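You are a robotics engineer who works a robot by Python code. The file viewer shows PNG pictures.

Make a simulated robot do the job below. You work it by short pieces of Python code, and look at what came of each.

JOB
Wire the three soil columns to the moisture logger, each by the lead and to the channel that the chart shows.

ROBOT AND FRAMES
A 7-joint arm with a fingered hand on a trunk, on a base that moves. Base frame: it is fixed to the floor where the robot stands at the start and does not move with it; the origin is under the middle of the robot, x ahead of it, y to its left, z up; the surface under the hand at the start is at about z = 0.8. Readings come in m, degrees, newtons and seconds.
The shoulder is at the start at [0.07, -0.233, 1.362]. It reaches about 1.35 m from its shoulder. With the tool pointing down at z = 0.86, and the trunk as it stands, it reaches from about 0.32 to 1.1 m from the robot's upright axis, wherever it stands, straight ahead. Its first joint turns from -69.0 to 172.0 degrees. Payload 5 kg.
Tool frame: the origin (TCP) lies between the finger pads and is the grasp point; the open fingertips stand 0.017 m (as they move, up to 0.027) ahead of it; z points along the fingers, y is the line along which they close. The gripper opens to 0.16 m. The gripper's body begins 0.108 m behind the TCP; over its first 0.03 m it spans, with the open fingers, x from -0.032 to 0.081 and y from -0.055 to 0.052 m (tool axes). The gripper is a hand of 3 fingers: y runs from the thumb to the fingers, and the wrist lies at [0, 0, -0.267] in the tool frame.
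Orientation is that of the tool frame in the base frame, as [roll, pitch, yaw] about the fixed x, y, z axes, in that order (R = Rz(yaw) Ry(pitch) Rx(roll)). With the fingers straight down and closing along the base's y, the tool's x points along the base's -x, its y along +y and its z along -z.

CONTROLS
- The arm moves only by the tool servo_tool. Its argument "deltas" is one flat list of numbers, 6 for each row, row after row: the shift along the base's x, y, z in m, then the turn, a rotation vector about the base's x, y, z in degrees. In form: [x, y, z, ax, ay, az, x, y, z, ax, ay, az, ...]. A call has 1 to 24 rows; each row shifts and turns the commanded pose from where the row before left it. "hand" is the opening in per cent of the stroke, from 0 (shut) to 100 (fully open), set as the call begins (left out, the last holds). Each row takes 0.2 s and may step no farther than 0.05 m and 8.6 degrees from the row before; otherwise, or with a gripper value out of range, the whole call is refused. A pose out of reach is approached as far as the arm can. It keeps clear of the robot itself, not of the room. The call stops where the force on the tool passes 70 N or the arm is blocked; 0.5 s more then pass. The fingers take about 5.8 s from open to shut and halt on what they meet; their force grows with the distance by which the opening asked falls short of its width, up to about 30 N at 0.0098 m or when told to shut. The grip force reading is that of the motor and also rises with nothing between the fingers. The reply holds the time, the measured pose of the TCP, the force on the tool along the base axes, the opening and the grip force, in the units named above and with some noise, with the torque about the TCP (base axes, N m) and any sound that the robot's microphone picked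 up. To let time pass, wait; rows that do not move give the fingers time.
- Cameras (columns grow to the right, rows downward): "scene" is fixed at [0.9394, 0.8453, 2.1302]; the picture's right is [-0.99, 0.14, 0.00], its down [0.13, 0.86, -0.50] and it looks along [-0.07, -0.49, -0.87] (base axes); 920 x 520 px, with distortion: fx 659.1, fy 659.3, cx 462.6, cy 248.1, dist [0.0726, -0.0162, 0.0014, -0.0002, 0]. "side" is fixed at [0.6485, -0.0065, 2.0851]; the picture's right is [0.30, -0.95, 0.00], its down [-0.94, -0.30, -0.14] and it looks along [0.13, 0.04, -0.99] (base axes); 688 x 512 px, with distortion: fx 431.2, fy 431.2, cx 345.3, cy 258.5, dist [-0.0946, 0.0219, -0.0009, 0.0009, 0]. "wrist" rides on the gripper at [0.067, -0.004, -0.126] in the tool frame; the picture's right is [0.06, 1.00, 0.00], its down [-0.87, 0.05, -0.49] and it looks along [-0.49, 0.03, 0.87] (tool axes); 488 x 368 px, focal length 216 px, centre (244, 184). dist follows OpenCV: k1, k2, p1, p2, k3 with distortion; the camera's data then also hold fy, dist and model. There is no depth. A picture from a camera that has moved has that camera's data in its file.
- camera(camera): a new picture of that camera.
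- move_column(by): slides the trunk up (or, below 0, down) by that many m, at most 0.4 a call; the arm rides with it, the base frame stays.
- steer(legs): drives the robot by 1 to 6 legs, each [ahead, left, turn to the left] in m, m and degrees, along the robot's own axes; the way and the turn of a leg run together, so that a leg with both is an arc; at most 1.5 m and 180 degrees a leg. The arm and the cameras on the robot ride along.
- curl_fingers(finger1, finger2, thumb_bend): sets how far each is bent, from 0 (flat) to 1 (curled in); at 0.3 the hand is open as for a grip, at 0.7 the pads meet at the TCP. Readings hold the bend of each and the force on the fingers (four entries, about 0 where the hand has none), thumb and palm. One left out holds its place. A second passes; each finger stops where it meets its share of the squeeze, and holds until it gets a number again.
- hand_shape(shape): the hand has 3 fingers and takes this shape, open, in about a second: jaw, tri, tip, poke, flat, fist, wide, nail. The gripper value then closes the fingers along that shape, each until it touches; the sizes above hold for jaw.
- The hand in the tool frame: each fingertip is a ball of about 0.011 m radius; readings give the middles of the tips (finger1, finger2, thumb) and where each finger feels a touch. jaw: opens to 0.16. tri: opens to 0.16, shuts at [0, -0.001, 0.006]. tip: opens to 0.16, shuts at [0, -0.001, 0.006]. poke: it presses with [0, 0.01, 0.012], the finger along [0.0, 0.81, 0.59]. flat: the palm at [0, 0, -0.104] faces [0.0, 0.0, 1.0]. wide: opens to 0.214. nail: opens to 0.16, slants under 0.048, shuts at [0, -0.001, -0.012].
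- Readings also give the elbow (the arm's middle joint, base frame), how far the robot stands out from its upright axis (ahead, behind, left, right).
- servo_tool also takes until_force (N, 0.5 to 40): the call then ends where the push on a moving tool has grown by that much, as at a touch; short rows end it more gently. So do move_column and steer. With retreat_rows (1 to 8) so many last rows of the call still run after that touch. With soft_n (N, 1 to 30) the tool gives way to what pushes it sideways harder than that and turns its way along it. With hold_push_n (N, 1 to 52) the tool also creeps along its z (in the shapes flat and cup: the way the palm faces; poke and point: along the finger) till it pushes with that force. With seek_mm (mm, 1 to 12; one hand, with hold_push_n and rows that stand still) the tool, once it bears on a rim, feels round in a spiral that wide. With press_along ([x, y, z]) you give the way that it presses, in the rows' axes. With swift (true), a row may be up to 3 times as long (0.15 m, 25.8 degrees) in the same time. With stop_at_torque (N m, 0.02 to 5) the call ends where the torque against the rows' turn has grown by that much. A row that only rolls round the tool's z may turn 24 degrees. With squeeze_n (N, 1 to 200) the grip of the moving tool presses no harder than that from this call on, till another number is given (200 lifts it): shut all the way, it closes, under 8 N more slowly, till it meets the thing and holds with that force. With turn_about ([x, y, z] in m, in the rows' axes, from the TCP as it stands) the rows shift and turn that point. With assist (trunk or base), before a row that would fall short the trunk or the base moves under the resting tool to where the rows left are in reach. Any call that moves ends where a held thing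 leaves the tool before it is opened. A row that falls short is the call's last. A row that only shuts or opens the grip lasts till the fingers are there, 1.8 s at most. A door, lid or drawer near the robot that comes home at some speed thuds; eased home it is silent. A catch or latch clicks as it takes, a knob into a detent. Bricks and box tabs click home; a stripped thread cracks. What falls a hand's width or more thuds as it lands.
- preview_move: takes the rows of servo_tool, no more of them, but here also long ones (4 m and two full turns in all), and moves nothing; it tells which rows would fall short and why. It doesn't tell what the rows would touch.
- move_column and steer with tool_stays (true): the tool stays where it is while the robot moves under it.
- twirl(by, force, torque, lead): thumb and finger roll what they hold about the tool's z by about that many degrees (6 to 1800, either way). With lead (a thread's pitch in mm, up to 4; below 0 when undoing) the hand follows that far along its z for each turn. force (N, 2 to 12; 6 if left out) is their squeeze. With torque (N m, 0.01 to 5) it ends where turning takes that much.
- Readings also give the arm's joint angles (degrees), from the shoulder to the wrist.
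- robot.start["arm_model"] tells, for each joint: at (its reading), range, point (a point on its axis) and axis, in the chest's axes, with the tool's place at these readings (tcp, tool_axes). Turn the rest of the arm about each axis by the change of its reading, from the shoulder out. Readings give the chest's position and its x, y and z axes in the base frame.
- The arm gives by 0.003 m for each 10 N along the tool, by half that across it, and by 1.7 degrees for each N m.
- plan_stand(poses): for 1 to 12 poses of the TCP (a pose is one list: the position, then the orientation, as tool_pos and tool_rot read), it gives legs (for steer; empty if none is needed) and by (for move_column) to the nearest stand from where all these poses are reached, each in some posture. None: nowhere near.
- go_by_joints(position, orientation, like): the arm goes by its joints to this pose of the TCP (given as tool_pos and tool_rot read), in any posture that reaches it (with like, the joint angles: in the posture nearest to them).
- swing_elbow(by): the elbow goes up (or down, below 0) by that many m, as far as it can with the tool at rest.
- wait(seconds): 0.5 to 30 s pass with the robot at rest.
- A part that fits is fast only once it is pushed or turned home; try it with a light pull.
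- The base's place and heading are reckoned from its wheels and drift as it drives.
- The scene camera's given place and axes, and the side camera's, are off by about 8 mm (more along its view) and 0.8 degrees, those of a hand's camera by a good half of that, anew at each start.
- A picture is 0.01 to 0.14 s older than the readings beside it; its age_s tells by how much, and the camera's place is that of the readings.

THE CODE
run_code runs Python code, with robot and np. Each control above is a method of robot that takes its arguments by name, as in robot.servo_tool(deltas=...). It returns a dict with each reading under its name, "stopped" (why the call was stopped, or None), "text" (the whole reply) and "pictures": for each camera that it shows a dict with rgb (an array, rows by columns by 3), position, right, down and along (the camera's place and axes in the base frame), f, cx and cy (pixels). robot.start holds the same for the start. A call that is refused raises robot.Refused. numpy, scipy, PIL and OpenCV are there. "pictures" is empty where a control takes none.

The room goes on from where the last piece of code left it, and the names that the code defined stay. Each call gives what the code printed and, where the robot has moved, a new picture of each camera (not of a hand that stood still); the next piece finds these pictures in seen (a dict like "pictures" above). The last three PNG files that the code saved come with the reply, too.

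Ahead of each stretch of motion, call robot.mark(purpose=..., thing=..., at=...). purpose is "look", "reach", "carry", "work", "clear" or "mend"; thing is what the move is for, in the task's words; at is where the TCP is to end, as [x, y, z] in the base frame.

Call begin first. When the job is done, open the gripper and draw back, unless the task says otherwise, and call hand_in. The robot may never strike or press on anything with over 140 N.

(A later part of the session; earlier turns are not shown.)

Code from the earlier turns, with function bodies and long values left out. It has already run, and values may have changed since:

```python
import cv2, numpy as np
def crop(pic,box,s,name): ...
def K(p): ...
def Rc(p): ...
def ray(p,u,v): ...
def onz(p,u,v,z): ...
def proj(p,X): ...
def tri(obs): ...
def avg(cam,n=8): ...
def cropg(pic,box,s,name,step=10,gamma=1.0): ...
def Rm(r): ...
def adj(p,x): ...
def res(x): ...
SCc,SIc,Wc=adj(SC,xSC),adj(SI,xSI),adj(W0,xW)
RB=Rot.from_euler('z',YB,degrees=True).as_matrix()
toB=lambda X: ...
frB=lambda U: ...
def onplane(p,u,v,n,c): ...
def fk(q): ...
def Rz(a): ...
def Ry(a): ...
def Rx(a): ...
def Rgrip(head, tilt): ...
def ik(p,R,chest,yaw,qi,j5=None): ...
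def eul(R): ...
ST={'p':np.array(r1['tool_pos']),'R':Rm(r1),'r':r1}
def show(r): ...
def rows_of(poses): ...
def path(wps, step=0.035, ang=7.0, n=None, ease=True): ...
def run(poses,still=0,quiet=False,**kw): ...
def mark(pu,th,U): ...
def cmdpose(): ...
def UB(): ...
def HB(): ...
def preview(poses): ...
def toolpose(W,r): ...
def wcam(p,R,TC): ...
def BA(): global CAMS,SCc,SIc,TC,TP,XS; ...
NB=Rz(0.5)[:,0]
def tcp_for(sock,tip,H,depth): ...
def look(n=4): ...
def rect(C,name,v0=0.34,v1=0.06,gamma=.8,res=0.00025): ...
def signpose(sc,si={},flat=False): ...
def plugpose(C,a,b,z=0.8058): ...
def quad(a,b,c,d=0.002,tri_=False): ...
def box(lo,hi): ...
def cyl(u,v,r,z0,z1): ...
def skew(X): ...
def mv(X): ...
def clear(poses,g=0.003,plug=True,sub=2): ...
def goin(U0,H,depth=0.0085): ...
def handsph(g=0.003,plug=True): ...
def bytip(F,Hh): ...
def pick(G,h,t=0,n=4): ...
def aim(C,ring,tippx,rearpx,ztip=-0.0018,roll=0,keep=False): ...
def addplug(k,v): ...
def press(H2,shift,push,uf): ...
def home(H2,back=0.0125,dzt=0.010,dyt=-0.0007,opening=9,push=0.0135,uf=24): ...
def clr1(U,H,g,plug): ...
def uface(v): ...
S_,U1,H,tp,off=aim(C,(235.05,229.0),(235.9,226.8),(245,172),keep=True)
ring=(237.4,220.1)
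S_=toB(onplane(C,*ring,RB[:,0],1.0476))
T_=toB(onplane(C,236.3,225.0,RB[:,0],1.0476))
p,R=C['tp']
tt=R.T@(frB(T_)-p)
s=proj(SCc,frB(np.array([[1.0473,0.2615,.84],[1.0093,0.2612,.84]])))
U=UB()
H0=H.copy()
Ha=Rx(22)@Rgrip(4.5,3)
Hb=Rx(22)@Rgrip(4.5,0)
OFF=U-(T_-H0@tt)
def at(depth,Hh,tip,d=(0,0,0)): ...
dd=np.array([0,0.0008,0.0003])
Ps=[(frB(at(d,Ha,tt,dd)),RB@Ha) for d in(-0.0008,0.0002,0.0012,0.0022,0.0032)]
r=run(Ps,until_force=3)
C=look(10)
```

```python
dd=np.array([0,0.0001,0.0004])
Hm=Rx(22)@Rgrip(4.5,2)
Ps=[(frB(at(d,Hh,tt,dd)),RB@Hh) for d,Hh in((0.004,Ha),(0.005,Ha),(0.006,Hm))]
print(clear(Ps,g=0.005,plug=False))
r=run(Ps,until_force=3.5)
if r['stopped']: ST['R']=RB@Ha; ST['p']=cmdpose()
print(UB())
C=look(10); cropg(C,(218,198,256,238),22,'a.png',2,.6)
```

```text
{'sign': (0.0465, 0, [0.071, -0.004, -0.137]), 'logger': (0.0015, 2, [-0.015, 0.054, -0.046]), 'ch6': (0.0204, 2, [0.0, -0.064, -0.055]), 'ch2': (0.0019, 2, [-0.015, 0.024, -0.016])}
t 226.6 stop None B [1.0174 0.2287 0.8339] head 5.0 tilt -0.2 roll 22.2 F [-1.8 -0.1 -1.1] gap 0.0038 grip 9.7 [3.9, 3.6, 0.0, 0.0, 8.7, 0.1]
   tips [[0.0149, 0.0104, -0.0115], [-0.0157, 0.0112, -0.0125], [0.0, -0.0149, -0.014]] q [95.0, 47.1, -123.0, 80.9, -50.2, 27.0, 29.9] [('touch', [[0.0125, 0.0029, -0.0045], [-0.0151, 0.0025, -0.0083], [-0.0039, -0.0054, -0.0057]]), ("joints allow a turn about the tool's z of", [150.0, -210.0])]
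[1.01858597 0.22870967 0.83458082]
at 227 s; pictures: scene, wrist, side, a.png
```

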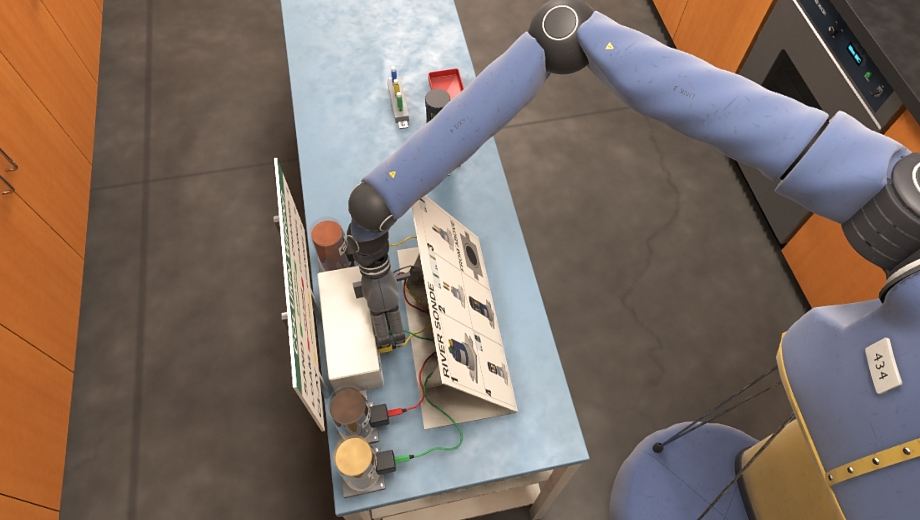

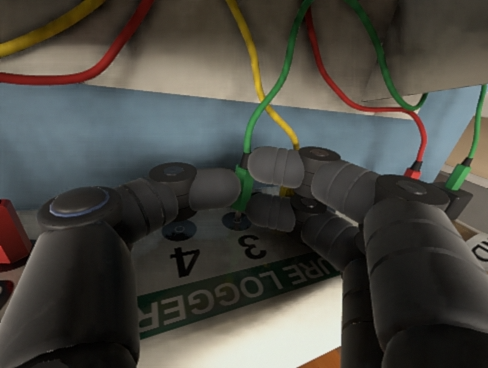

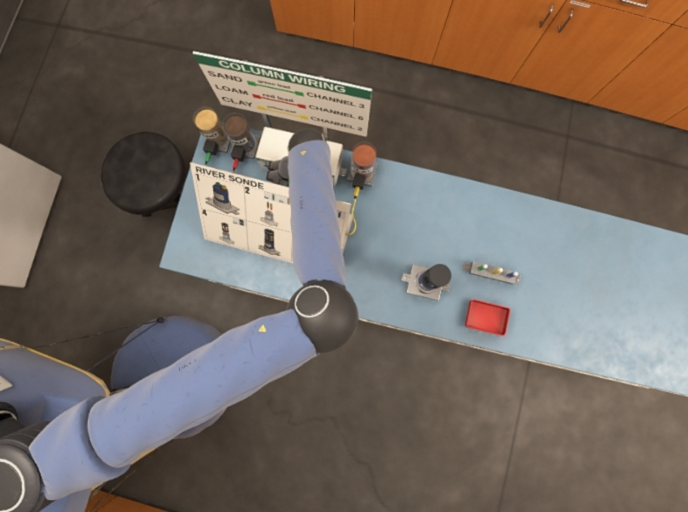

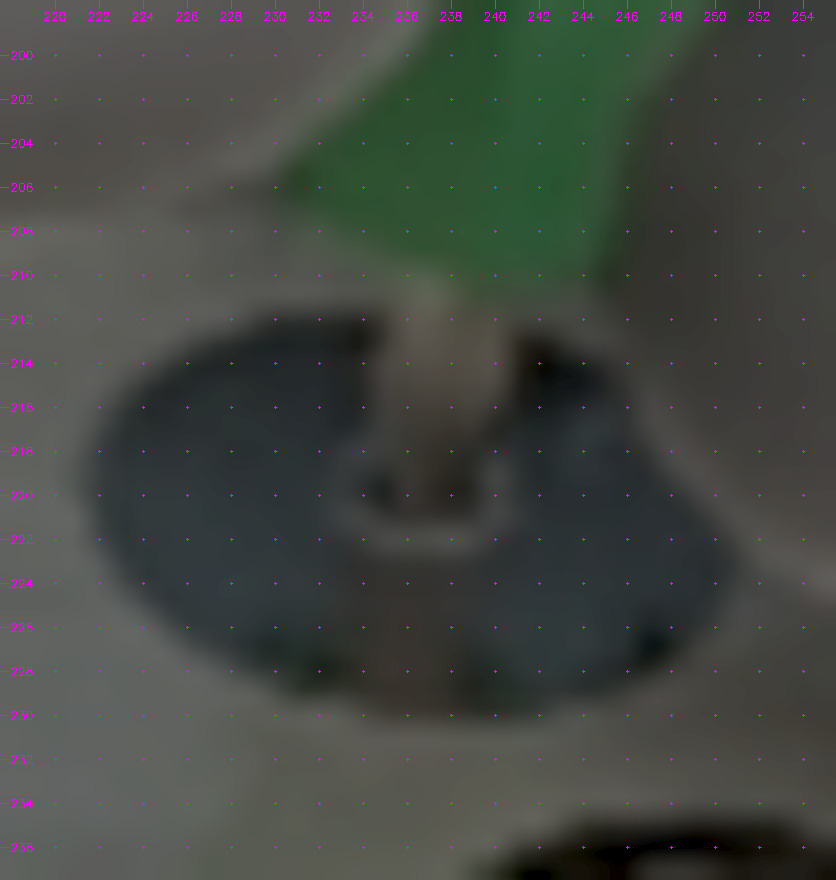

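```python
t2=np.array([-0.0343,-0.0042,-0.0030])
Ps=[]
for s,d in((0.35,0.0066),(0.7,0.0074),(0.9,0.0084),(1,0.0095)):
    Hh=Rx(22)@Rgrip(4.5,2*(1-s)); Ps.append((frB(at(d,Hh,tt*(1-s)+t2*s,dd*(1-s))),RB@Hh))
print([toB(x[0]).round(4) for x in Ps],clear(Ps,g=0.005,plug=False))
r=run(Ps,until_force=6)
if r['stopped']: ST['R']=RB@Hb; ST['p']=cmdpose()
print(UB())
C=look(10); cropg(C,(215,140,270,240),10,'a.png',5,.55)
a=avg('scene',8); cropg(a,(360,295,440,365),12,'c.png',5,.8)
```

```text
[array([1.0192, 0.2284, 0.8354]), array([1.0199, 0.228 , 0.8362]), array([1.0209, 0.2278, 0.8367]), array([1.022 , 0.2277, 0.8369])] {'sign': (0.0457, 1, [0.071, -0.004, -0.137]), 'logger': (-0.0002, 3, [-0.015, 0.054, -0.046]), 'ch6': (0.0204, 0, [0.0, -0.064, -0.055]), 'ch2': (0.0024, 0, [-0.015, 0.024, -0.016])}
t 227.7 stop None B [1.0194 0.2281 0.8354] head 4.2 tilt -1.6 roll 21.9 F [-5.7 -2.4 -0.7] gap 0.003 grip 10.7 [7.3, 3.6, 0.1, 0.1, 8.6, 0.0]
   tips [[0.0149, 0.0104, -0.0115], [-0.0157, 0.0112, -0.0125], [0.0, -0.0149, -0.014]] q [94.9, 47.8, -122.5, 81.8, -49.3, 25.4, 30.6] [('touch', [[0.0106, 0.0029, -0.0039], [-0.0133, 0.0029, -0.0066], [-0.005, -0.0062, -0.005]]), ("joints allow a turn about the tool's z of", [150.0, -210.0])]
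[1.0219582  0.22771263 0.83693   ]
at 228 s; pictures: scene, wrist, side, a.png, c.png
```

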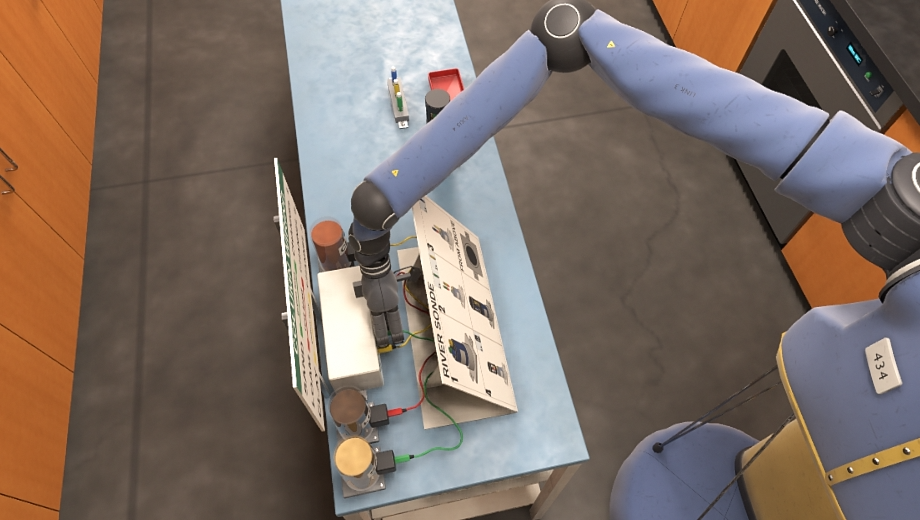

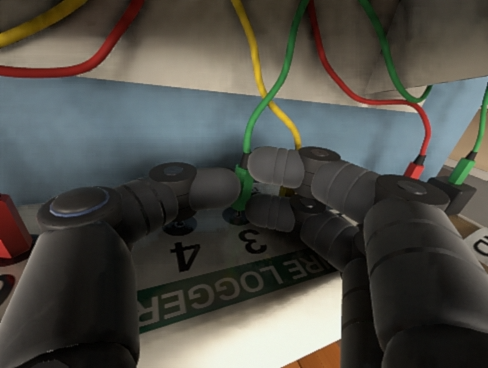

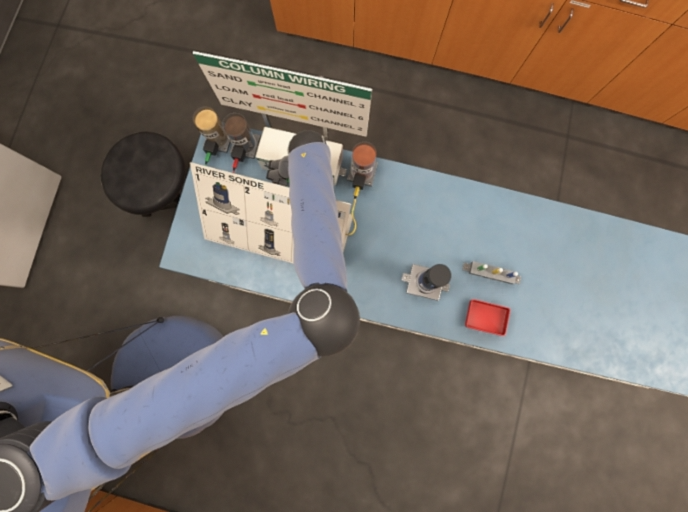

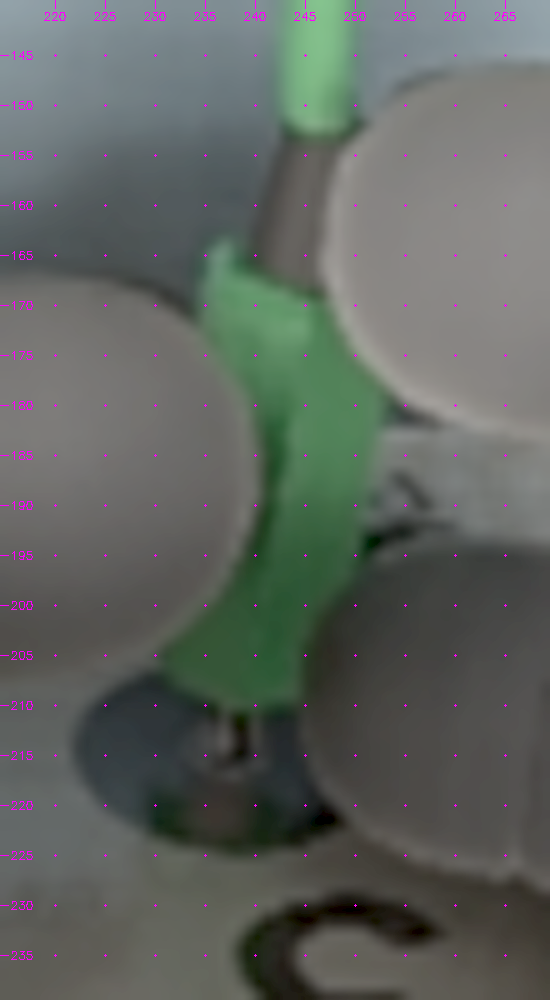

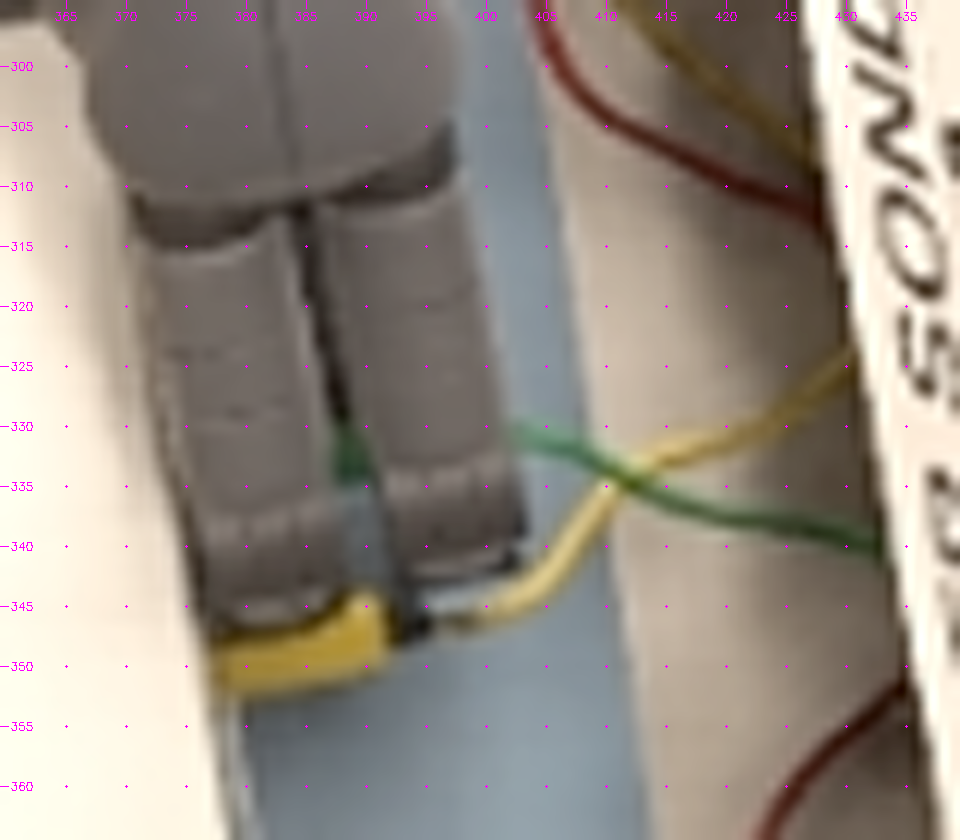

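```python
def uface(v): return 1.0476+(0.2253-v)*0.0087
addplug('ch2',0.2625); addplug('ch6',0.1137)
H2=Rx(25.5)@Rgrip(1.2,0)
OFF2=np.array([0.0,0.0005,0.0003])
U2=S_-NB*0.0428-H2@np.array([0,-0.0006,-0.0106])+OFF2
print(U2,clr1(U2-OFF2,H2,0.0144,False),clr1(U2-OFF2+NB*0.008,H2,0.005,False))
U=UB()
run([(frB(U-NB*0.0022+np.array([0,0,-0.0007])),ST['R'])],still=1,hand=9,quiet=True)
Um=(UB()+U2)/2+np.array([-0.001,0,0.001])
run([(frB(Um),RB@Rx(24.5)@Rgrip(2.8,0)),(frB(U2),RB@H2)])
C=look(4); cropg(C,(210,150,275,250),9,'b.png',5,.55)
r=run([],still=2,hand=0,squeeze_n=10)
C=look(8); cropg(C,(210,150,275,250),9,'a.png',5,.55)
a=avg('scene',8); cropg(a,(360,295,440,365),12,'c.png',5,.8)
```

```text
[1.00478906 0.23048954 0.83136476] {'sign': (0.0278, [0.0, 0.0, -0.267]), 'logger': (0.0138, [-0.015, 0.057, -0.046]), 'ch6': (0.0125, [0.0, -0.067, -0.055]), 'ch2': (0.0018, [-0.015, 0.029, -0.016])} {'logger': (0.0058, [-0.015, 0.054, -0.046]), 'ch6': (0.0145, [0.0, -0.064, -0.055]), 'ch2': (0.003, [-0.015, 0.024, -0.016])}
t 229.4 stop None B [1.0042 0.2306 0.8342] head 1.1 tilt -0.7 roll 25.8 F [-0.2  0.5 -0.8] gap 0.014 grip 0.0 [0.1, 0.0, 0.0, 0.0, 0.0, 0.0]
   tips [[0.014, 0.0174, -0.0121], [-0.0145, 0.0165, -0.0124], [0.0005, -0.0188, -0.0129]] q [93.1, 50.4, -120.6, 83.2, -47.8, 26.6, 33.0] [("joints allow a turn about the tool's z of", [150.0, -210.0])]
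t 230.9 stop None B [1.0039 0.2305 0.8344] head 1.2 tilt -0.7 roll 25.8 F [-1.2  0.5  1.8] gap 0.0034 grip 5.5 [0.0, 2.9, 0.1, 0.1, 2.8, 0.0]
   tips [[0.0148, 0.0089, -0.0126], [-0.0148, 0.0123, -0.0119], [0.0001, -0.0153, -0.0131]] q [93.1, 50.4, -120.6, 83.2, -47.8, 26.7, 32.9] [('mean force', [-0.6, -0.02, 0.06]), ('touch', [None, [-0.0154, 0.0053, -0.0083], [-0.0067, -0.0079, -0.0091]]), ("joints allow a turn about the tool's z of", [150.0, -210.0])]
at 231 s; pictures: scene, wrist, side, b.png, a.png, c.png
```

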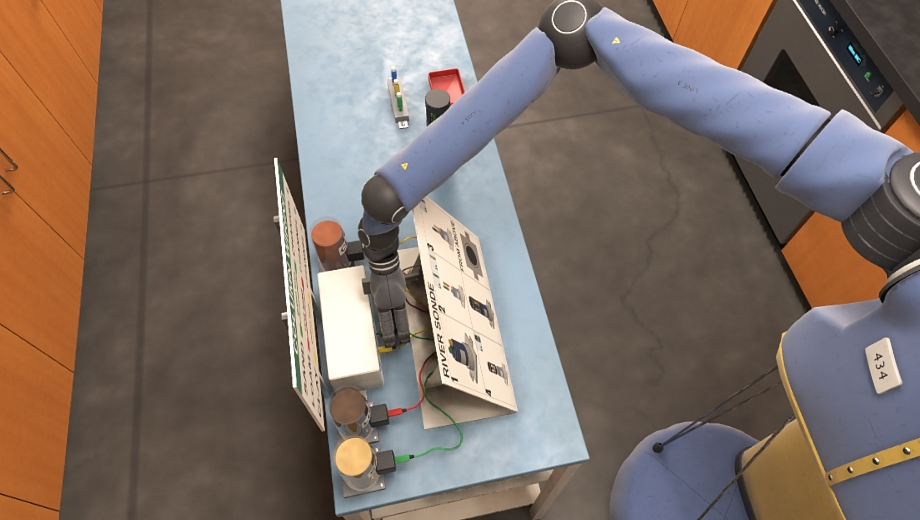

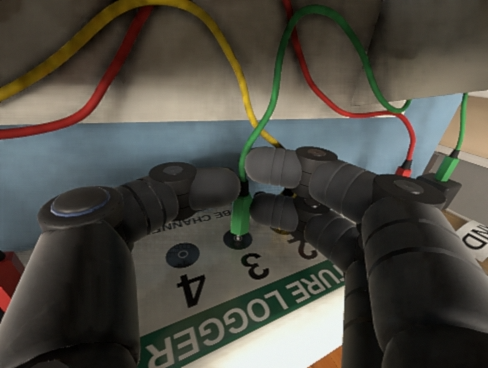

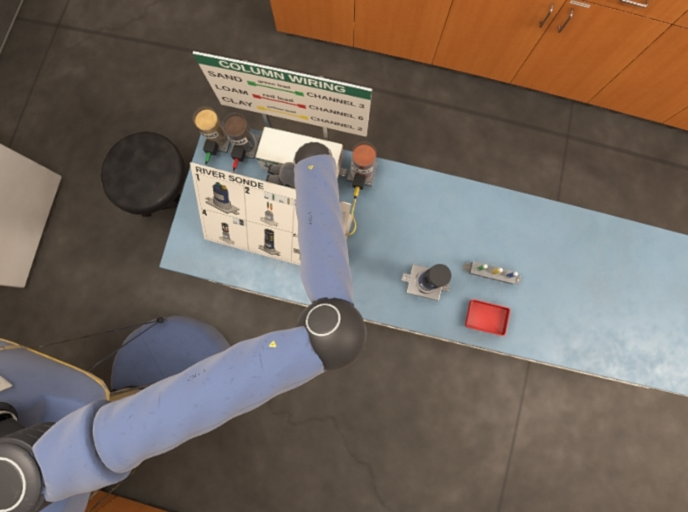

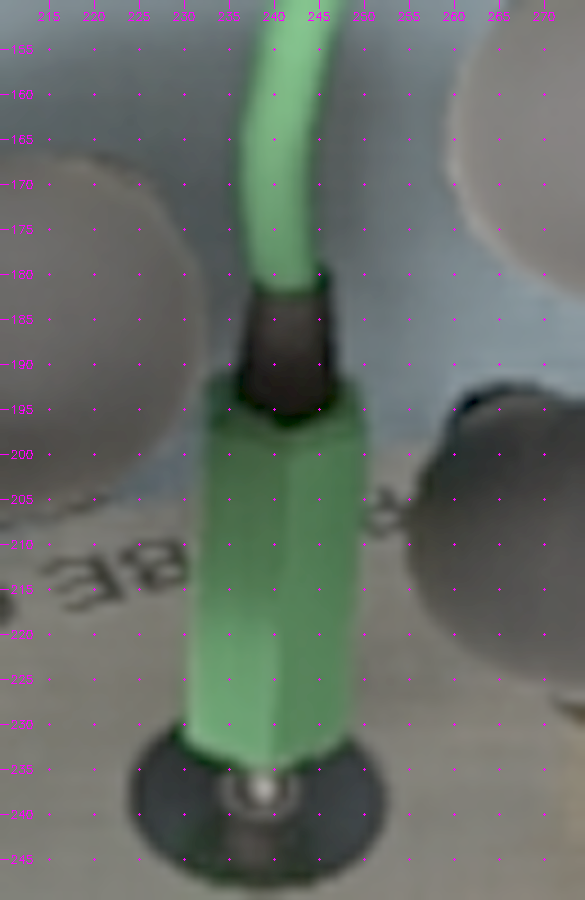

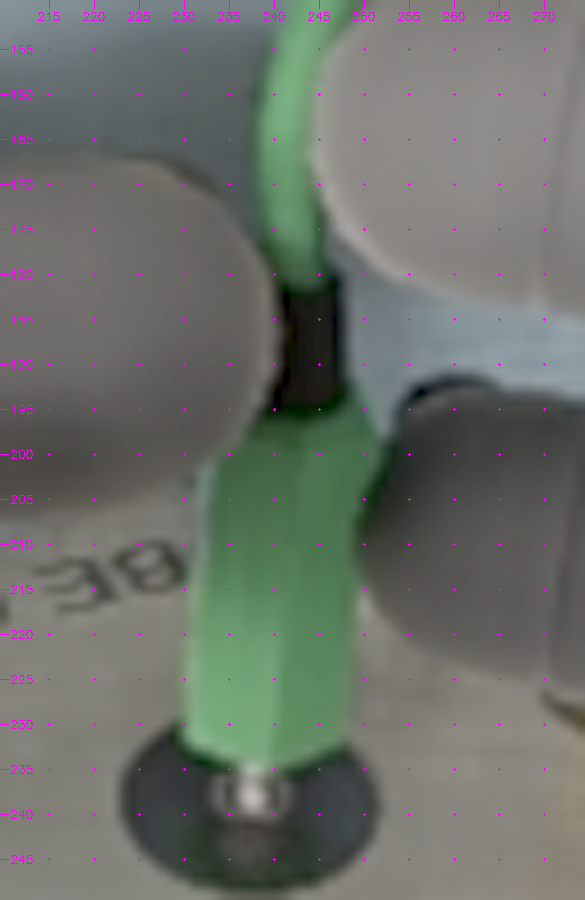

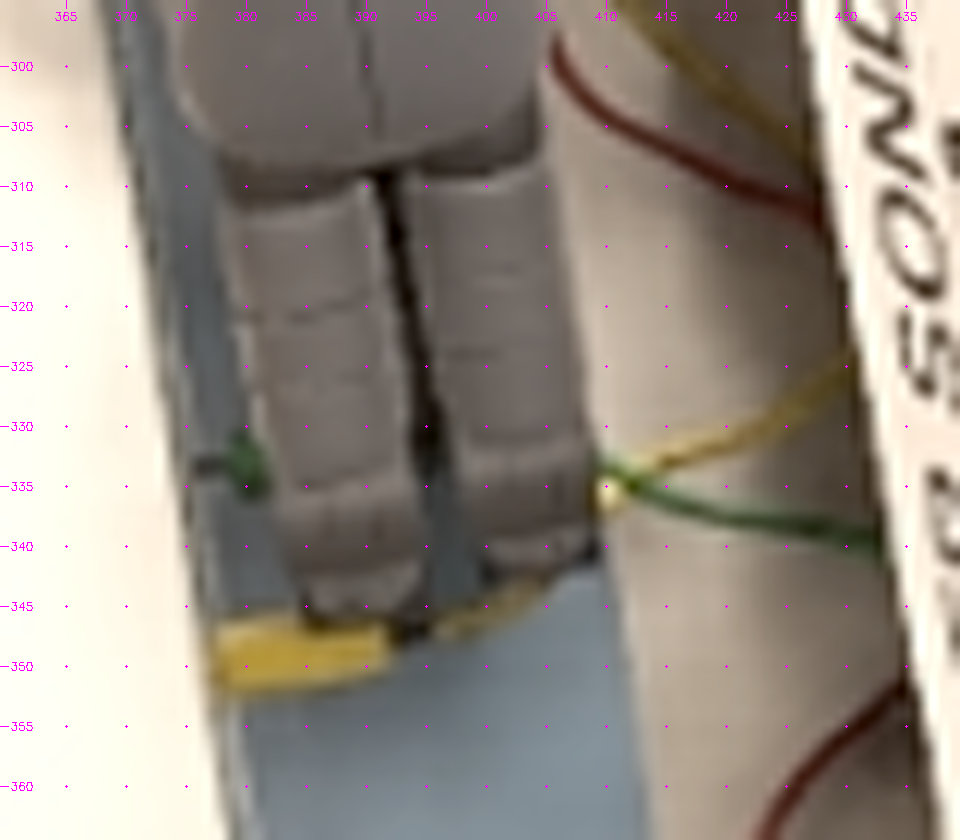

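```python
mark('work','green lead, plug into channel 3',UB()+NB*0.008)
r=press(H2,H2@np.array([0,-0.0007,-0.0003]),0.0138,24)
print(r.get('heard'),UB())
a=avg('scene',8); cropg(a,(360,295,440,365),12,'c.png',5,.8)
```

```text
t 232.6 stop None B [1.012  0.2286 0.8328] head 1.2 tilt -0.6 roll 25.8 F [-18.7  -2.    6. ] gap 0.0026 grip 5.3 [10.2, 5.8, 0.0, 0.0, 8.2, 0.0]
   tips [[0.0158, 0.0081, -0.0126], [-0.0148, 0.0123, -0.0119], [0.0005, -0.0147, -0.0142]] q [92.8, 49.4, -120.5, 81.3, -48.2, 27.8, 32.3] [('touch', [[0.0098, 0.0006, -0.0051], [-0.0151, 0.0054, -0.0085], [-0.001, -0.0051, -0.0086]]), ("joints allow a turn about the tool's z of", [150.0, -210.0])]
None [1.0186032  0.22984914 0.83133424]
at 233 s; pictures: scene, wrist, side, b.png, c.png
```

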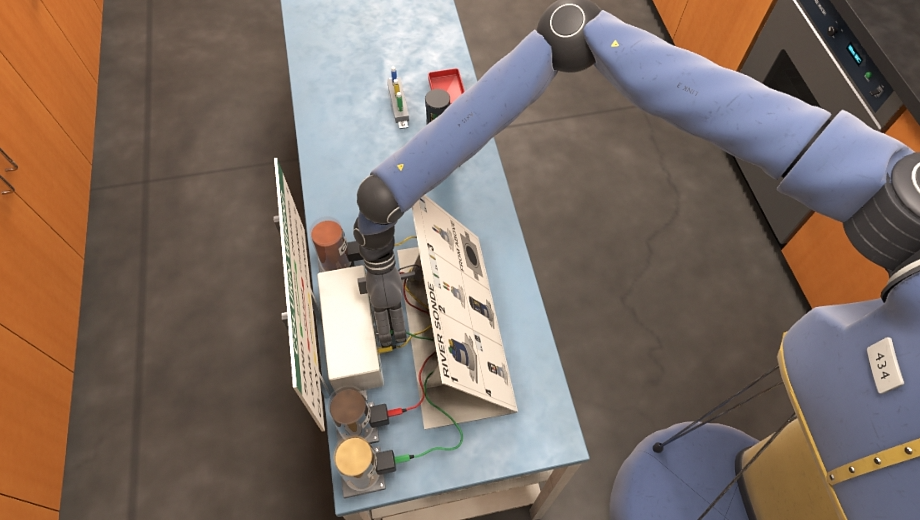

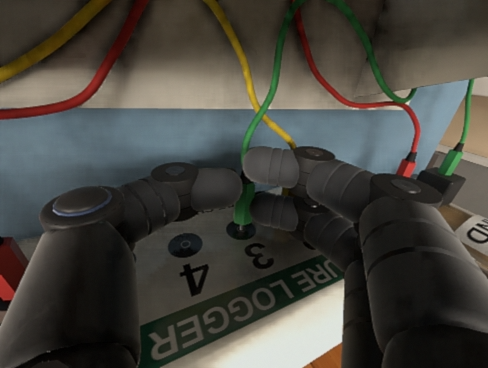

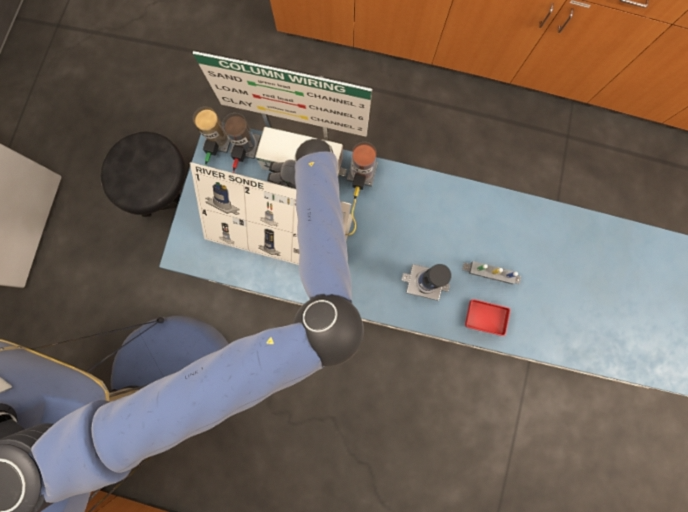

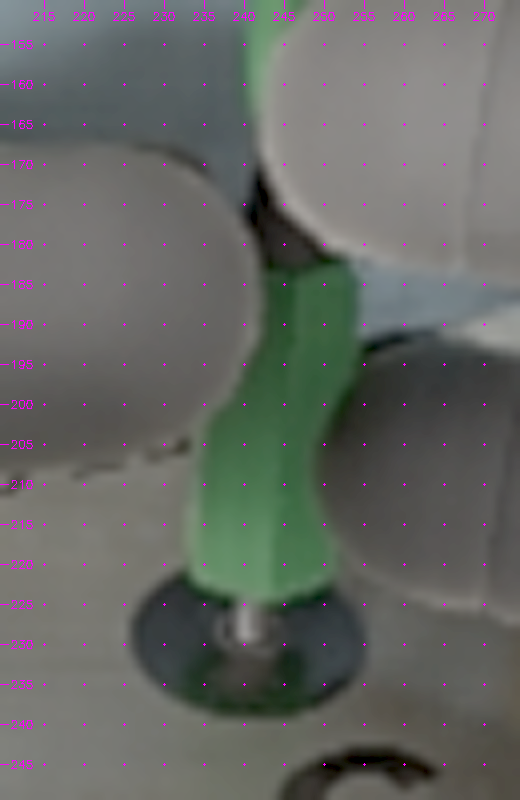

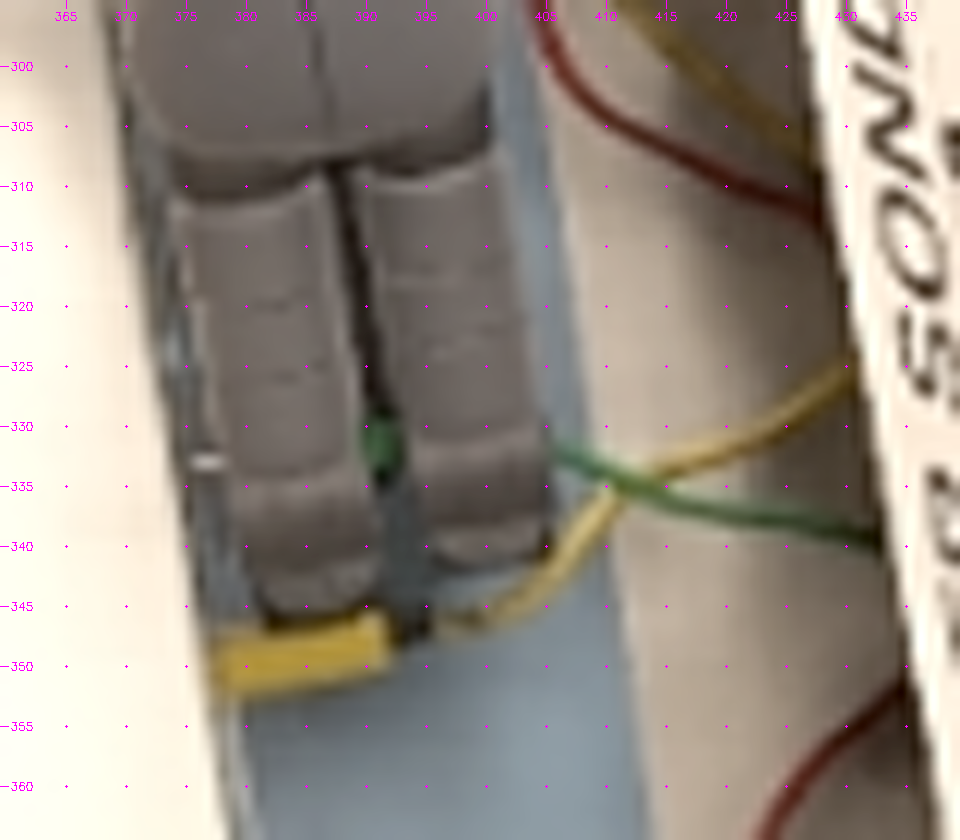

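```python
U=UB(); H3=Rx(25.5)@Rgrip(2.8,0)
mark('mend','green lead, plug into channel 3',U+H2@np.array([0,-0.001,-0.0055]))
Ps=[(frB(U-NB*b+H2@np.array([0,-0.001*s,-0.0055*s])),RB@Rx(25.5)@Rgrip(1.2+1.6*s,0)) for b,s in((0.003,0.35),(0.0045,0.75),(0.0045,1))]
r=run(Ps,still=2)
C=look(8); cropg(C,(210,150,275,250),9,'a.png',5,.55)
a=avg('scene',8); cropg(a,(360,295,440,365),12,'c.png',5,.8)
p,R=C['tp']; print('mouth in tool',R.T@(frB(S_)-p), 'force tool',R.T@np.array(r['mean force']), r['torque'])
```

```text
t 233.6 stop None B [1.0121 0.2278 0.8356] head 2.3 tilt -1.6 roll 25.9 F [-6.  -0.1  1. ] gap 0.0017 grip 5.5 [4.6, 3.2, 0.0, 0.0, 4.1, 0.1]
   tips [[0.0158, 0.0081, -0.0126], [-0.0148, 0.0123, -0.0119], [0.0003, -0.0141, -0.013]] q [93.2, 50.0, -120.5, 82.1, -48.0, 27.2, 31.2] [('mean force', [-6.64, -0.79, 0.64]), ('touch', [[0.0092, 0.0005, -0.0041], [-0.0149, 0.0047, -0.0068], [-0.0015, -0.0045, -0.0075]]), ("joints allow a turn about the tool's z of", [150.0, -210.0])]
mouth in tool [-0.0352796  -0.00162496 -0.00531999] force tool [ 6.66662819  0.2509027  -0.78512188] [0.0, 0.01, 0.0]
at 234 s; pictures: scene, wrist, side, a.png, c.png
```

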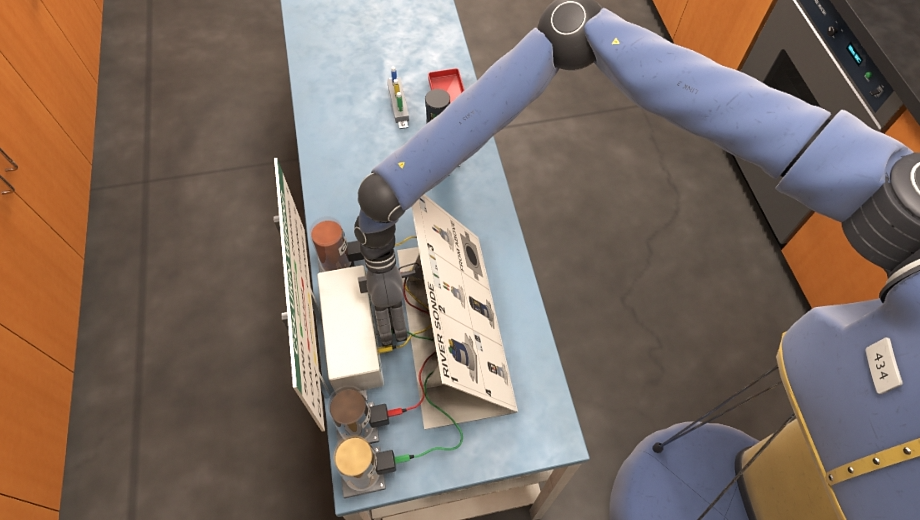

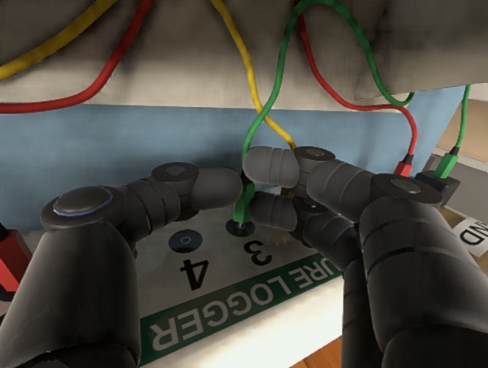

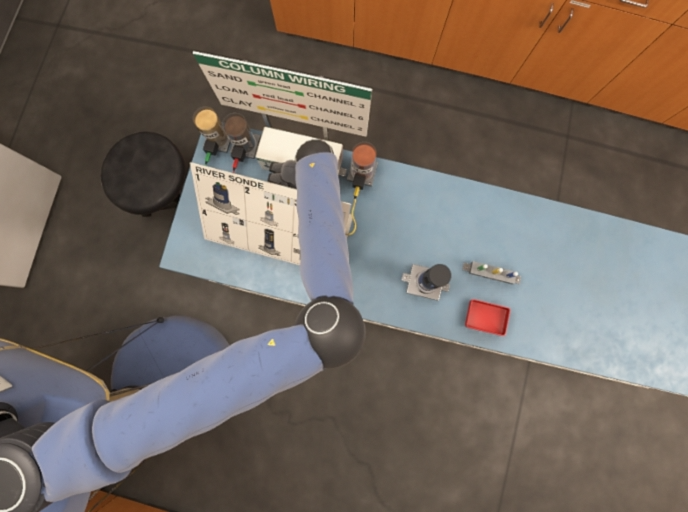

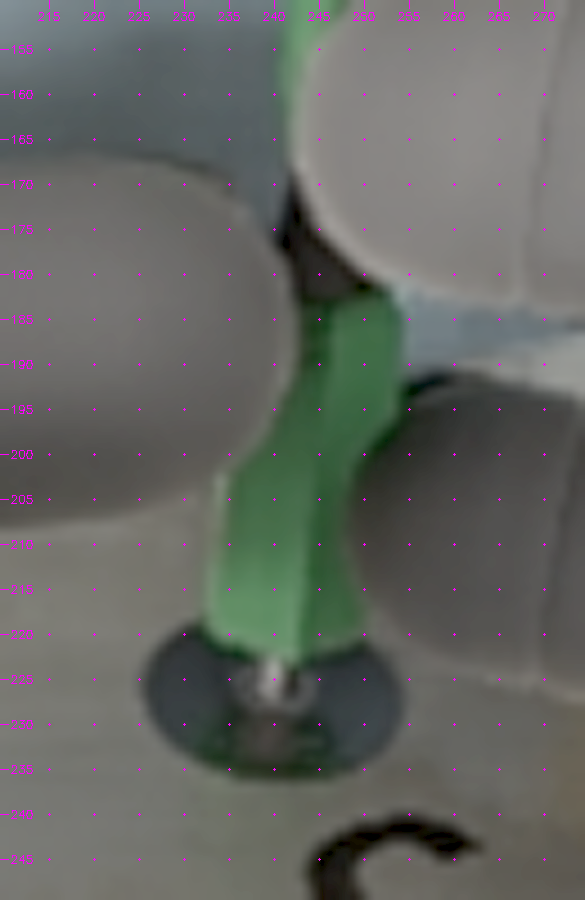

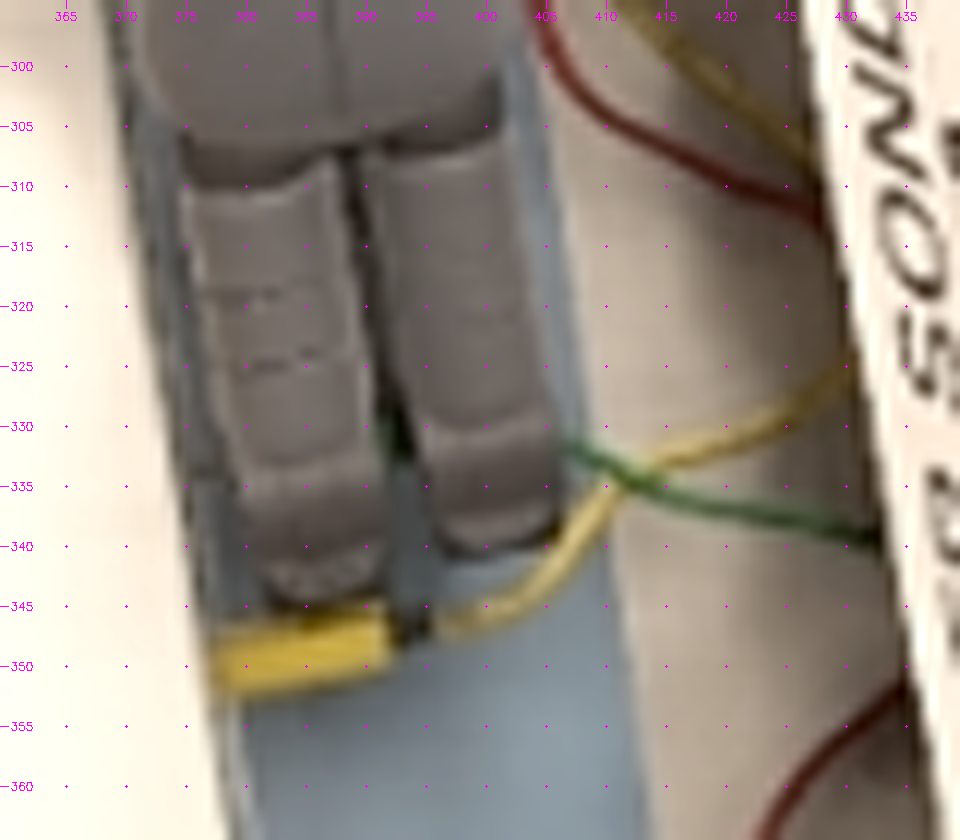

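```python
mark('work','green lead, plug into channel 3',UB()+NB*0.005)
r=press(H3,H3@np.array([0,0,-0.0015]),0.0095,14)
print(r.get('heard'),UB())
a=avg('scene',8); cropg(a,(360,295,440,365),12,'c.png',5,.8)
C=look(6);p,R=C['tp']; print('mouth in tool',R.T@(frB(S_)-p), 'force tool',R.T@np.array(ST['r']['contact_force']), ST['r']['torque'])
```

```text
t 235.6 stop None B [1.019  0.225  0.8371] head 2.3 tilt -1.3 roll 25.9 F [-13.6  -1.4   2.2] gap 0.0012 grip 5.1 [12.3, 3.8, 0.1, 0.1, 4.7, 0.0]
   tips [[0.0158, 0.0081, -0.0126], [-0.0146, 0.0124, -0.0111], [0.0003, -0.0141, -0.013]] q [93.4, 49.0, -121.4, 80.6, -47.6, 28.5, 31.0] [('touch', [[0.009, 0.0006, -0.0032], [-0.0156, 0.0042, -0.0072], [-0.0001, -0.0051, -0.0056]]), ("joints allow a turn about the tool's z of", [150.0, -210.0]), ('heard', 'snap')]
t 236.9 stop None B [1.0174 0.2256 0.8376] head 2.2 tilt -1.4 roll 25.8 F [ 4.9 -0.1 -0.8] gap 0.0 grip 9.7 [0.0, 5.4, 0.0, 0.1, 9.0, 0.0]
   tips [[0.0147, 0.0063, -0.012], [-0.0146, 0.0124, -0.0111], [0.0003, -0.0141, -0.013]] q [93.5, 49.5, -121.2, 81.4, -47.6, 27.9, 31.2] [('mean force', [4.75, -0.38, -0.53]), ('touch', [None, [-0.0121, 0.004, -0.0047], [-0.0044, -0.0048, -0.0034]]), ("joints allow a turn about the tool's z of", [150.0, -210.0])]
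snap [1.01645375 0.22591424 0.83722192]
mouth in tool [-0.02994389 -0.00129636 -0.00212951] force tool [-4.87347247 -0.66669206  0.70341154] [0.0, 0.07, 0.02]
at 237 s; pictures: scene, wrist, side, b.png, c.png
```

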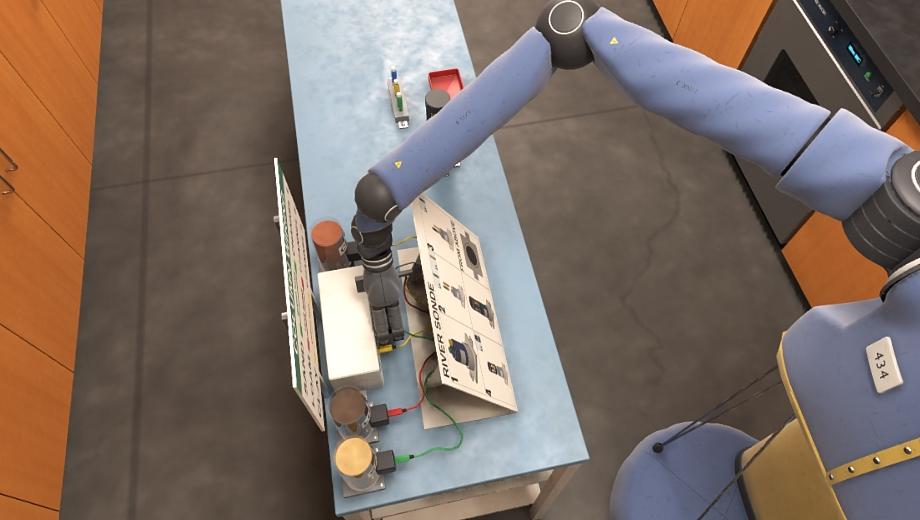

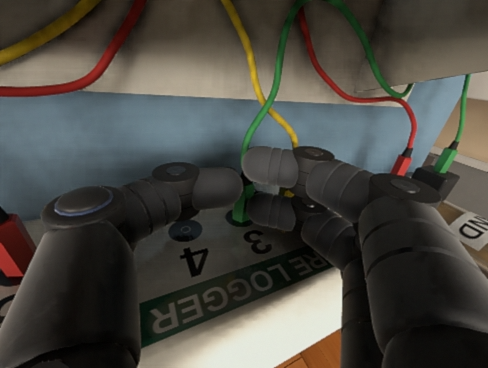

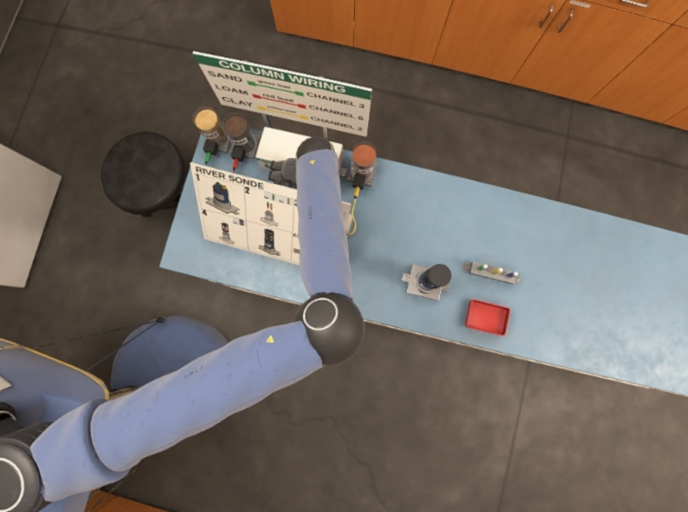

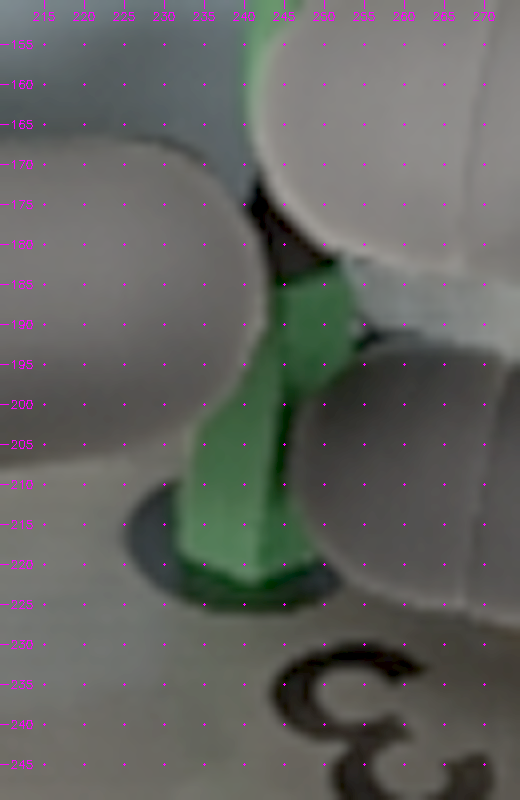

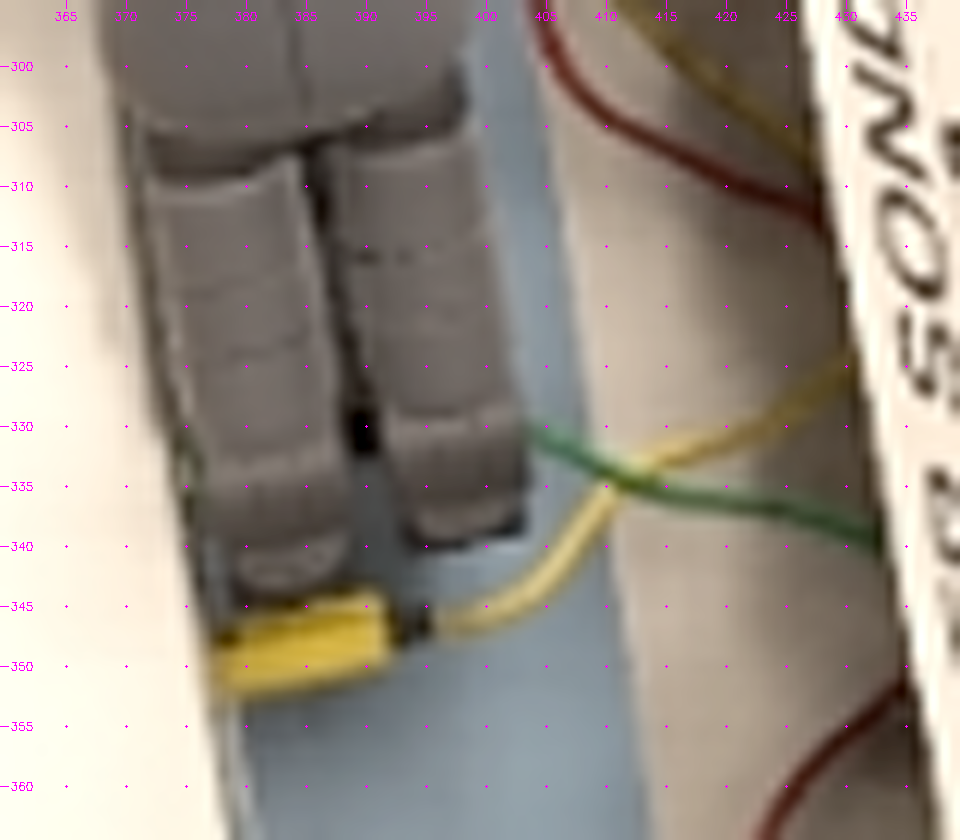

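```python
addplug('ch3',0.2253)
U=UB()
W3=[(U+np.array([-0.004,-0.008,0.020]),Rx(21)@Rgrip(2.5,4)),((1.012,0.214,0.888),Rx(14)@Rgrip(2,12)),((1.022,0.214,0.918),Rx(9)@Rgrip(1.5,14)),((1.038,0.214,0.96),Rx(4)@Rgrip(1,9)),((1.052,0.214,1.02),Rgrip(0.5,2)),((1.045,0.216,1.09),Rgrip(0.5,0)),((0.97,0.23,1.15),Rgrip(0,0)),((0.70,0.27,1.16),Rgrip(0,0))]
P3=path(W3[:5],step=0.018,ang=4); print(len(P3))
for i,(p,R) in enumerate(P3): print(i,toB(p).round(3),{k:v[0] for k,v in clr1(toB(p),RB.T@R,0.02,False).items()})
PA=path(W3,step=0.025,ang=4); print(len(PA),clear(PA,g=0.02,plug=False)); print(preview(PA))
```

```text
13
0 [1.014 0.221 0.847] {'logger': 0.0055, 'ch6': 0.0154, 'ch2': 0.0177, 'ch3': 0.0093}
1 [1.012 0.218 0.857] {'logger': 0.0062, 'ch6': 0.0248, 'ch2': 0.0263, 'ch3': 0.0178}
2 [1.012 0.216 0.867] {'logger': 0.0064, 'ch3': 0.0261}
3 [1.012 0.215 0.877] {'sign': 0.0297, 'logger': 0.0063}
4 [1.012 0.214 0.89 ] {'sign': 0.0275, 'logger': 0.0078}
5 [1.018 0.214 0.908] {'sign': 0.0256, 'logger': 0.0121}
6 [1.025 0.214 0.926] {'sign': 0.0299, 'chart': 0.0291, 'logger': 0.0267}
7 [1.032 0.214 0.944] {}
8 [1.038 0.214 0.961] {}
9 [1.043 0.214 0.977] {}
10 [1.047 0.214 0.992] {}
11 [1.05  0.214 1.006] {}
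12 [1.052 0.214 1.02 ] {}
29 {'sign': (0.0254, 5, [0.071, -0.004, -0.137]), 'logger': (0.0048, 0, [-0.015, 0.054, -0.037]), 'ch6': (0.0116, 0, [0.0, -0.068, -0.055]), 'ch2': (0.0132, 0, [-0.015, 0.026, -0.014]), 'ch3': (0.0056, 0, [-0.015, 0.02, -0.012]), 'chart': (0.0288, 6, [0.0, 0.0, -0.267])}
every row is in reach
at 237 s; pictures: scene, wrist, side
```

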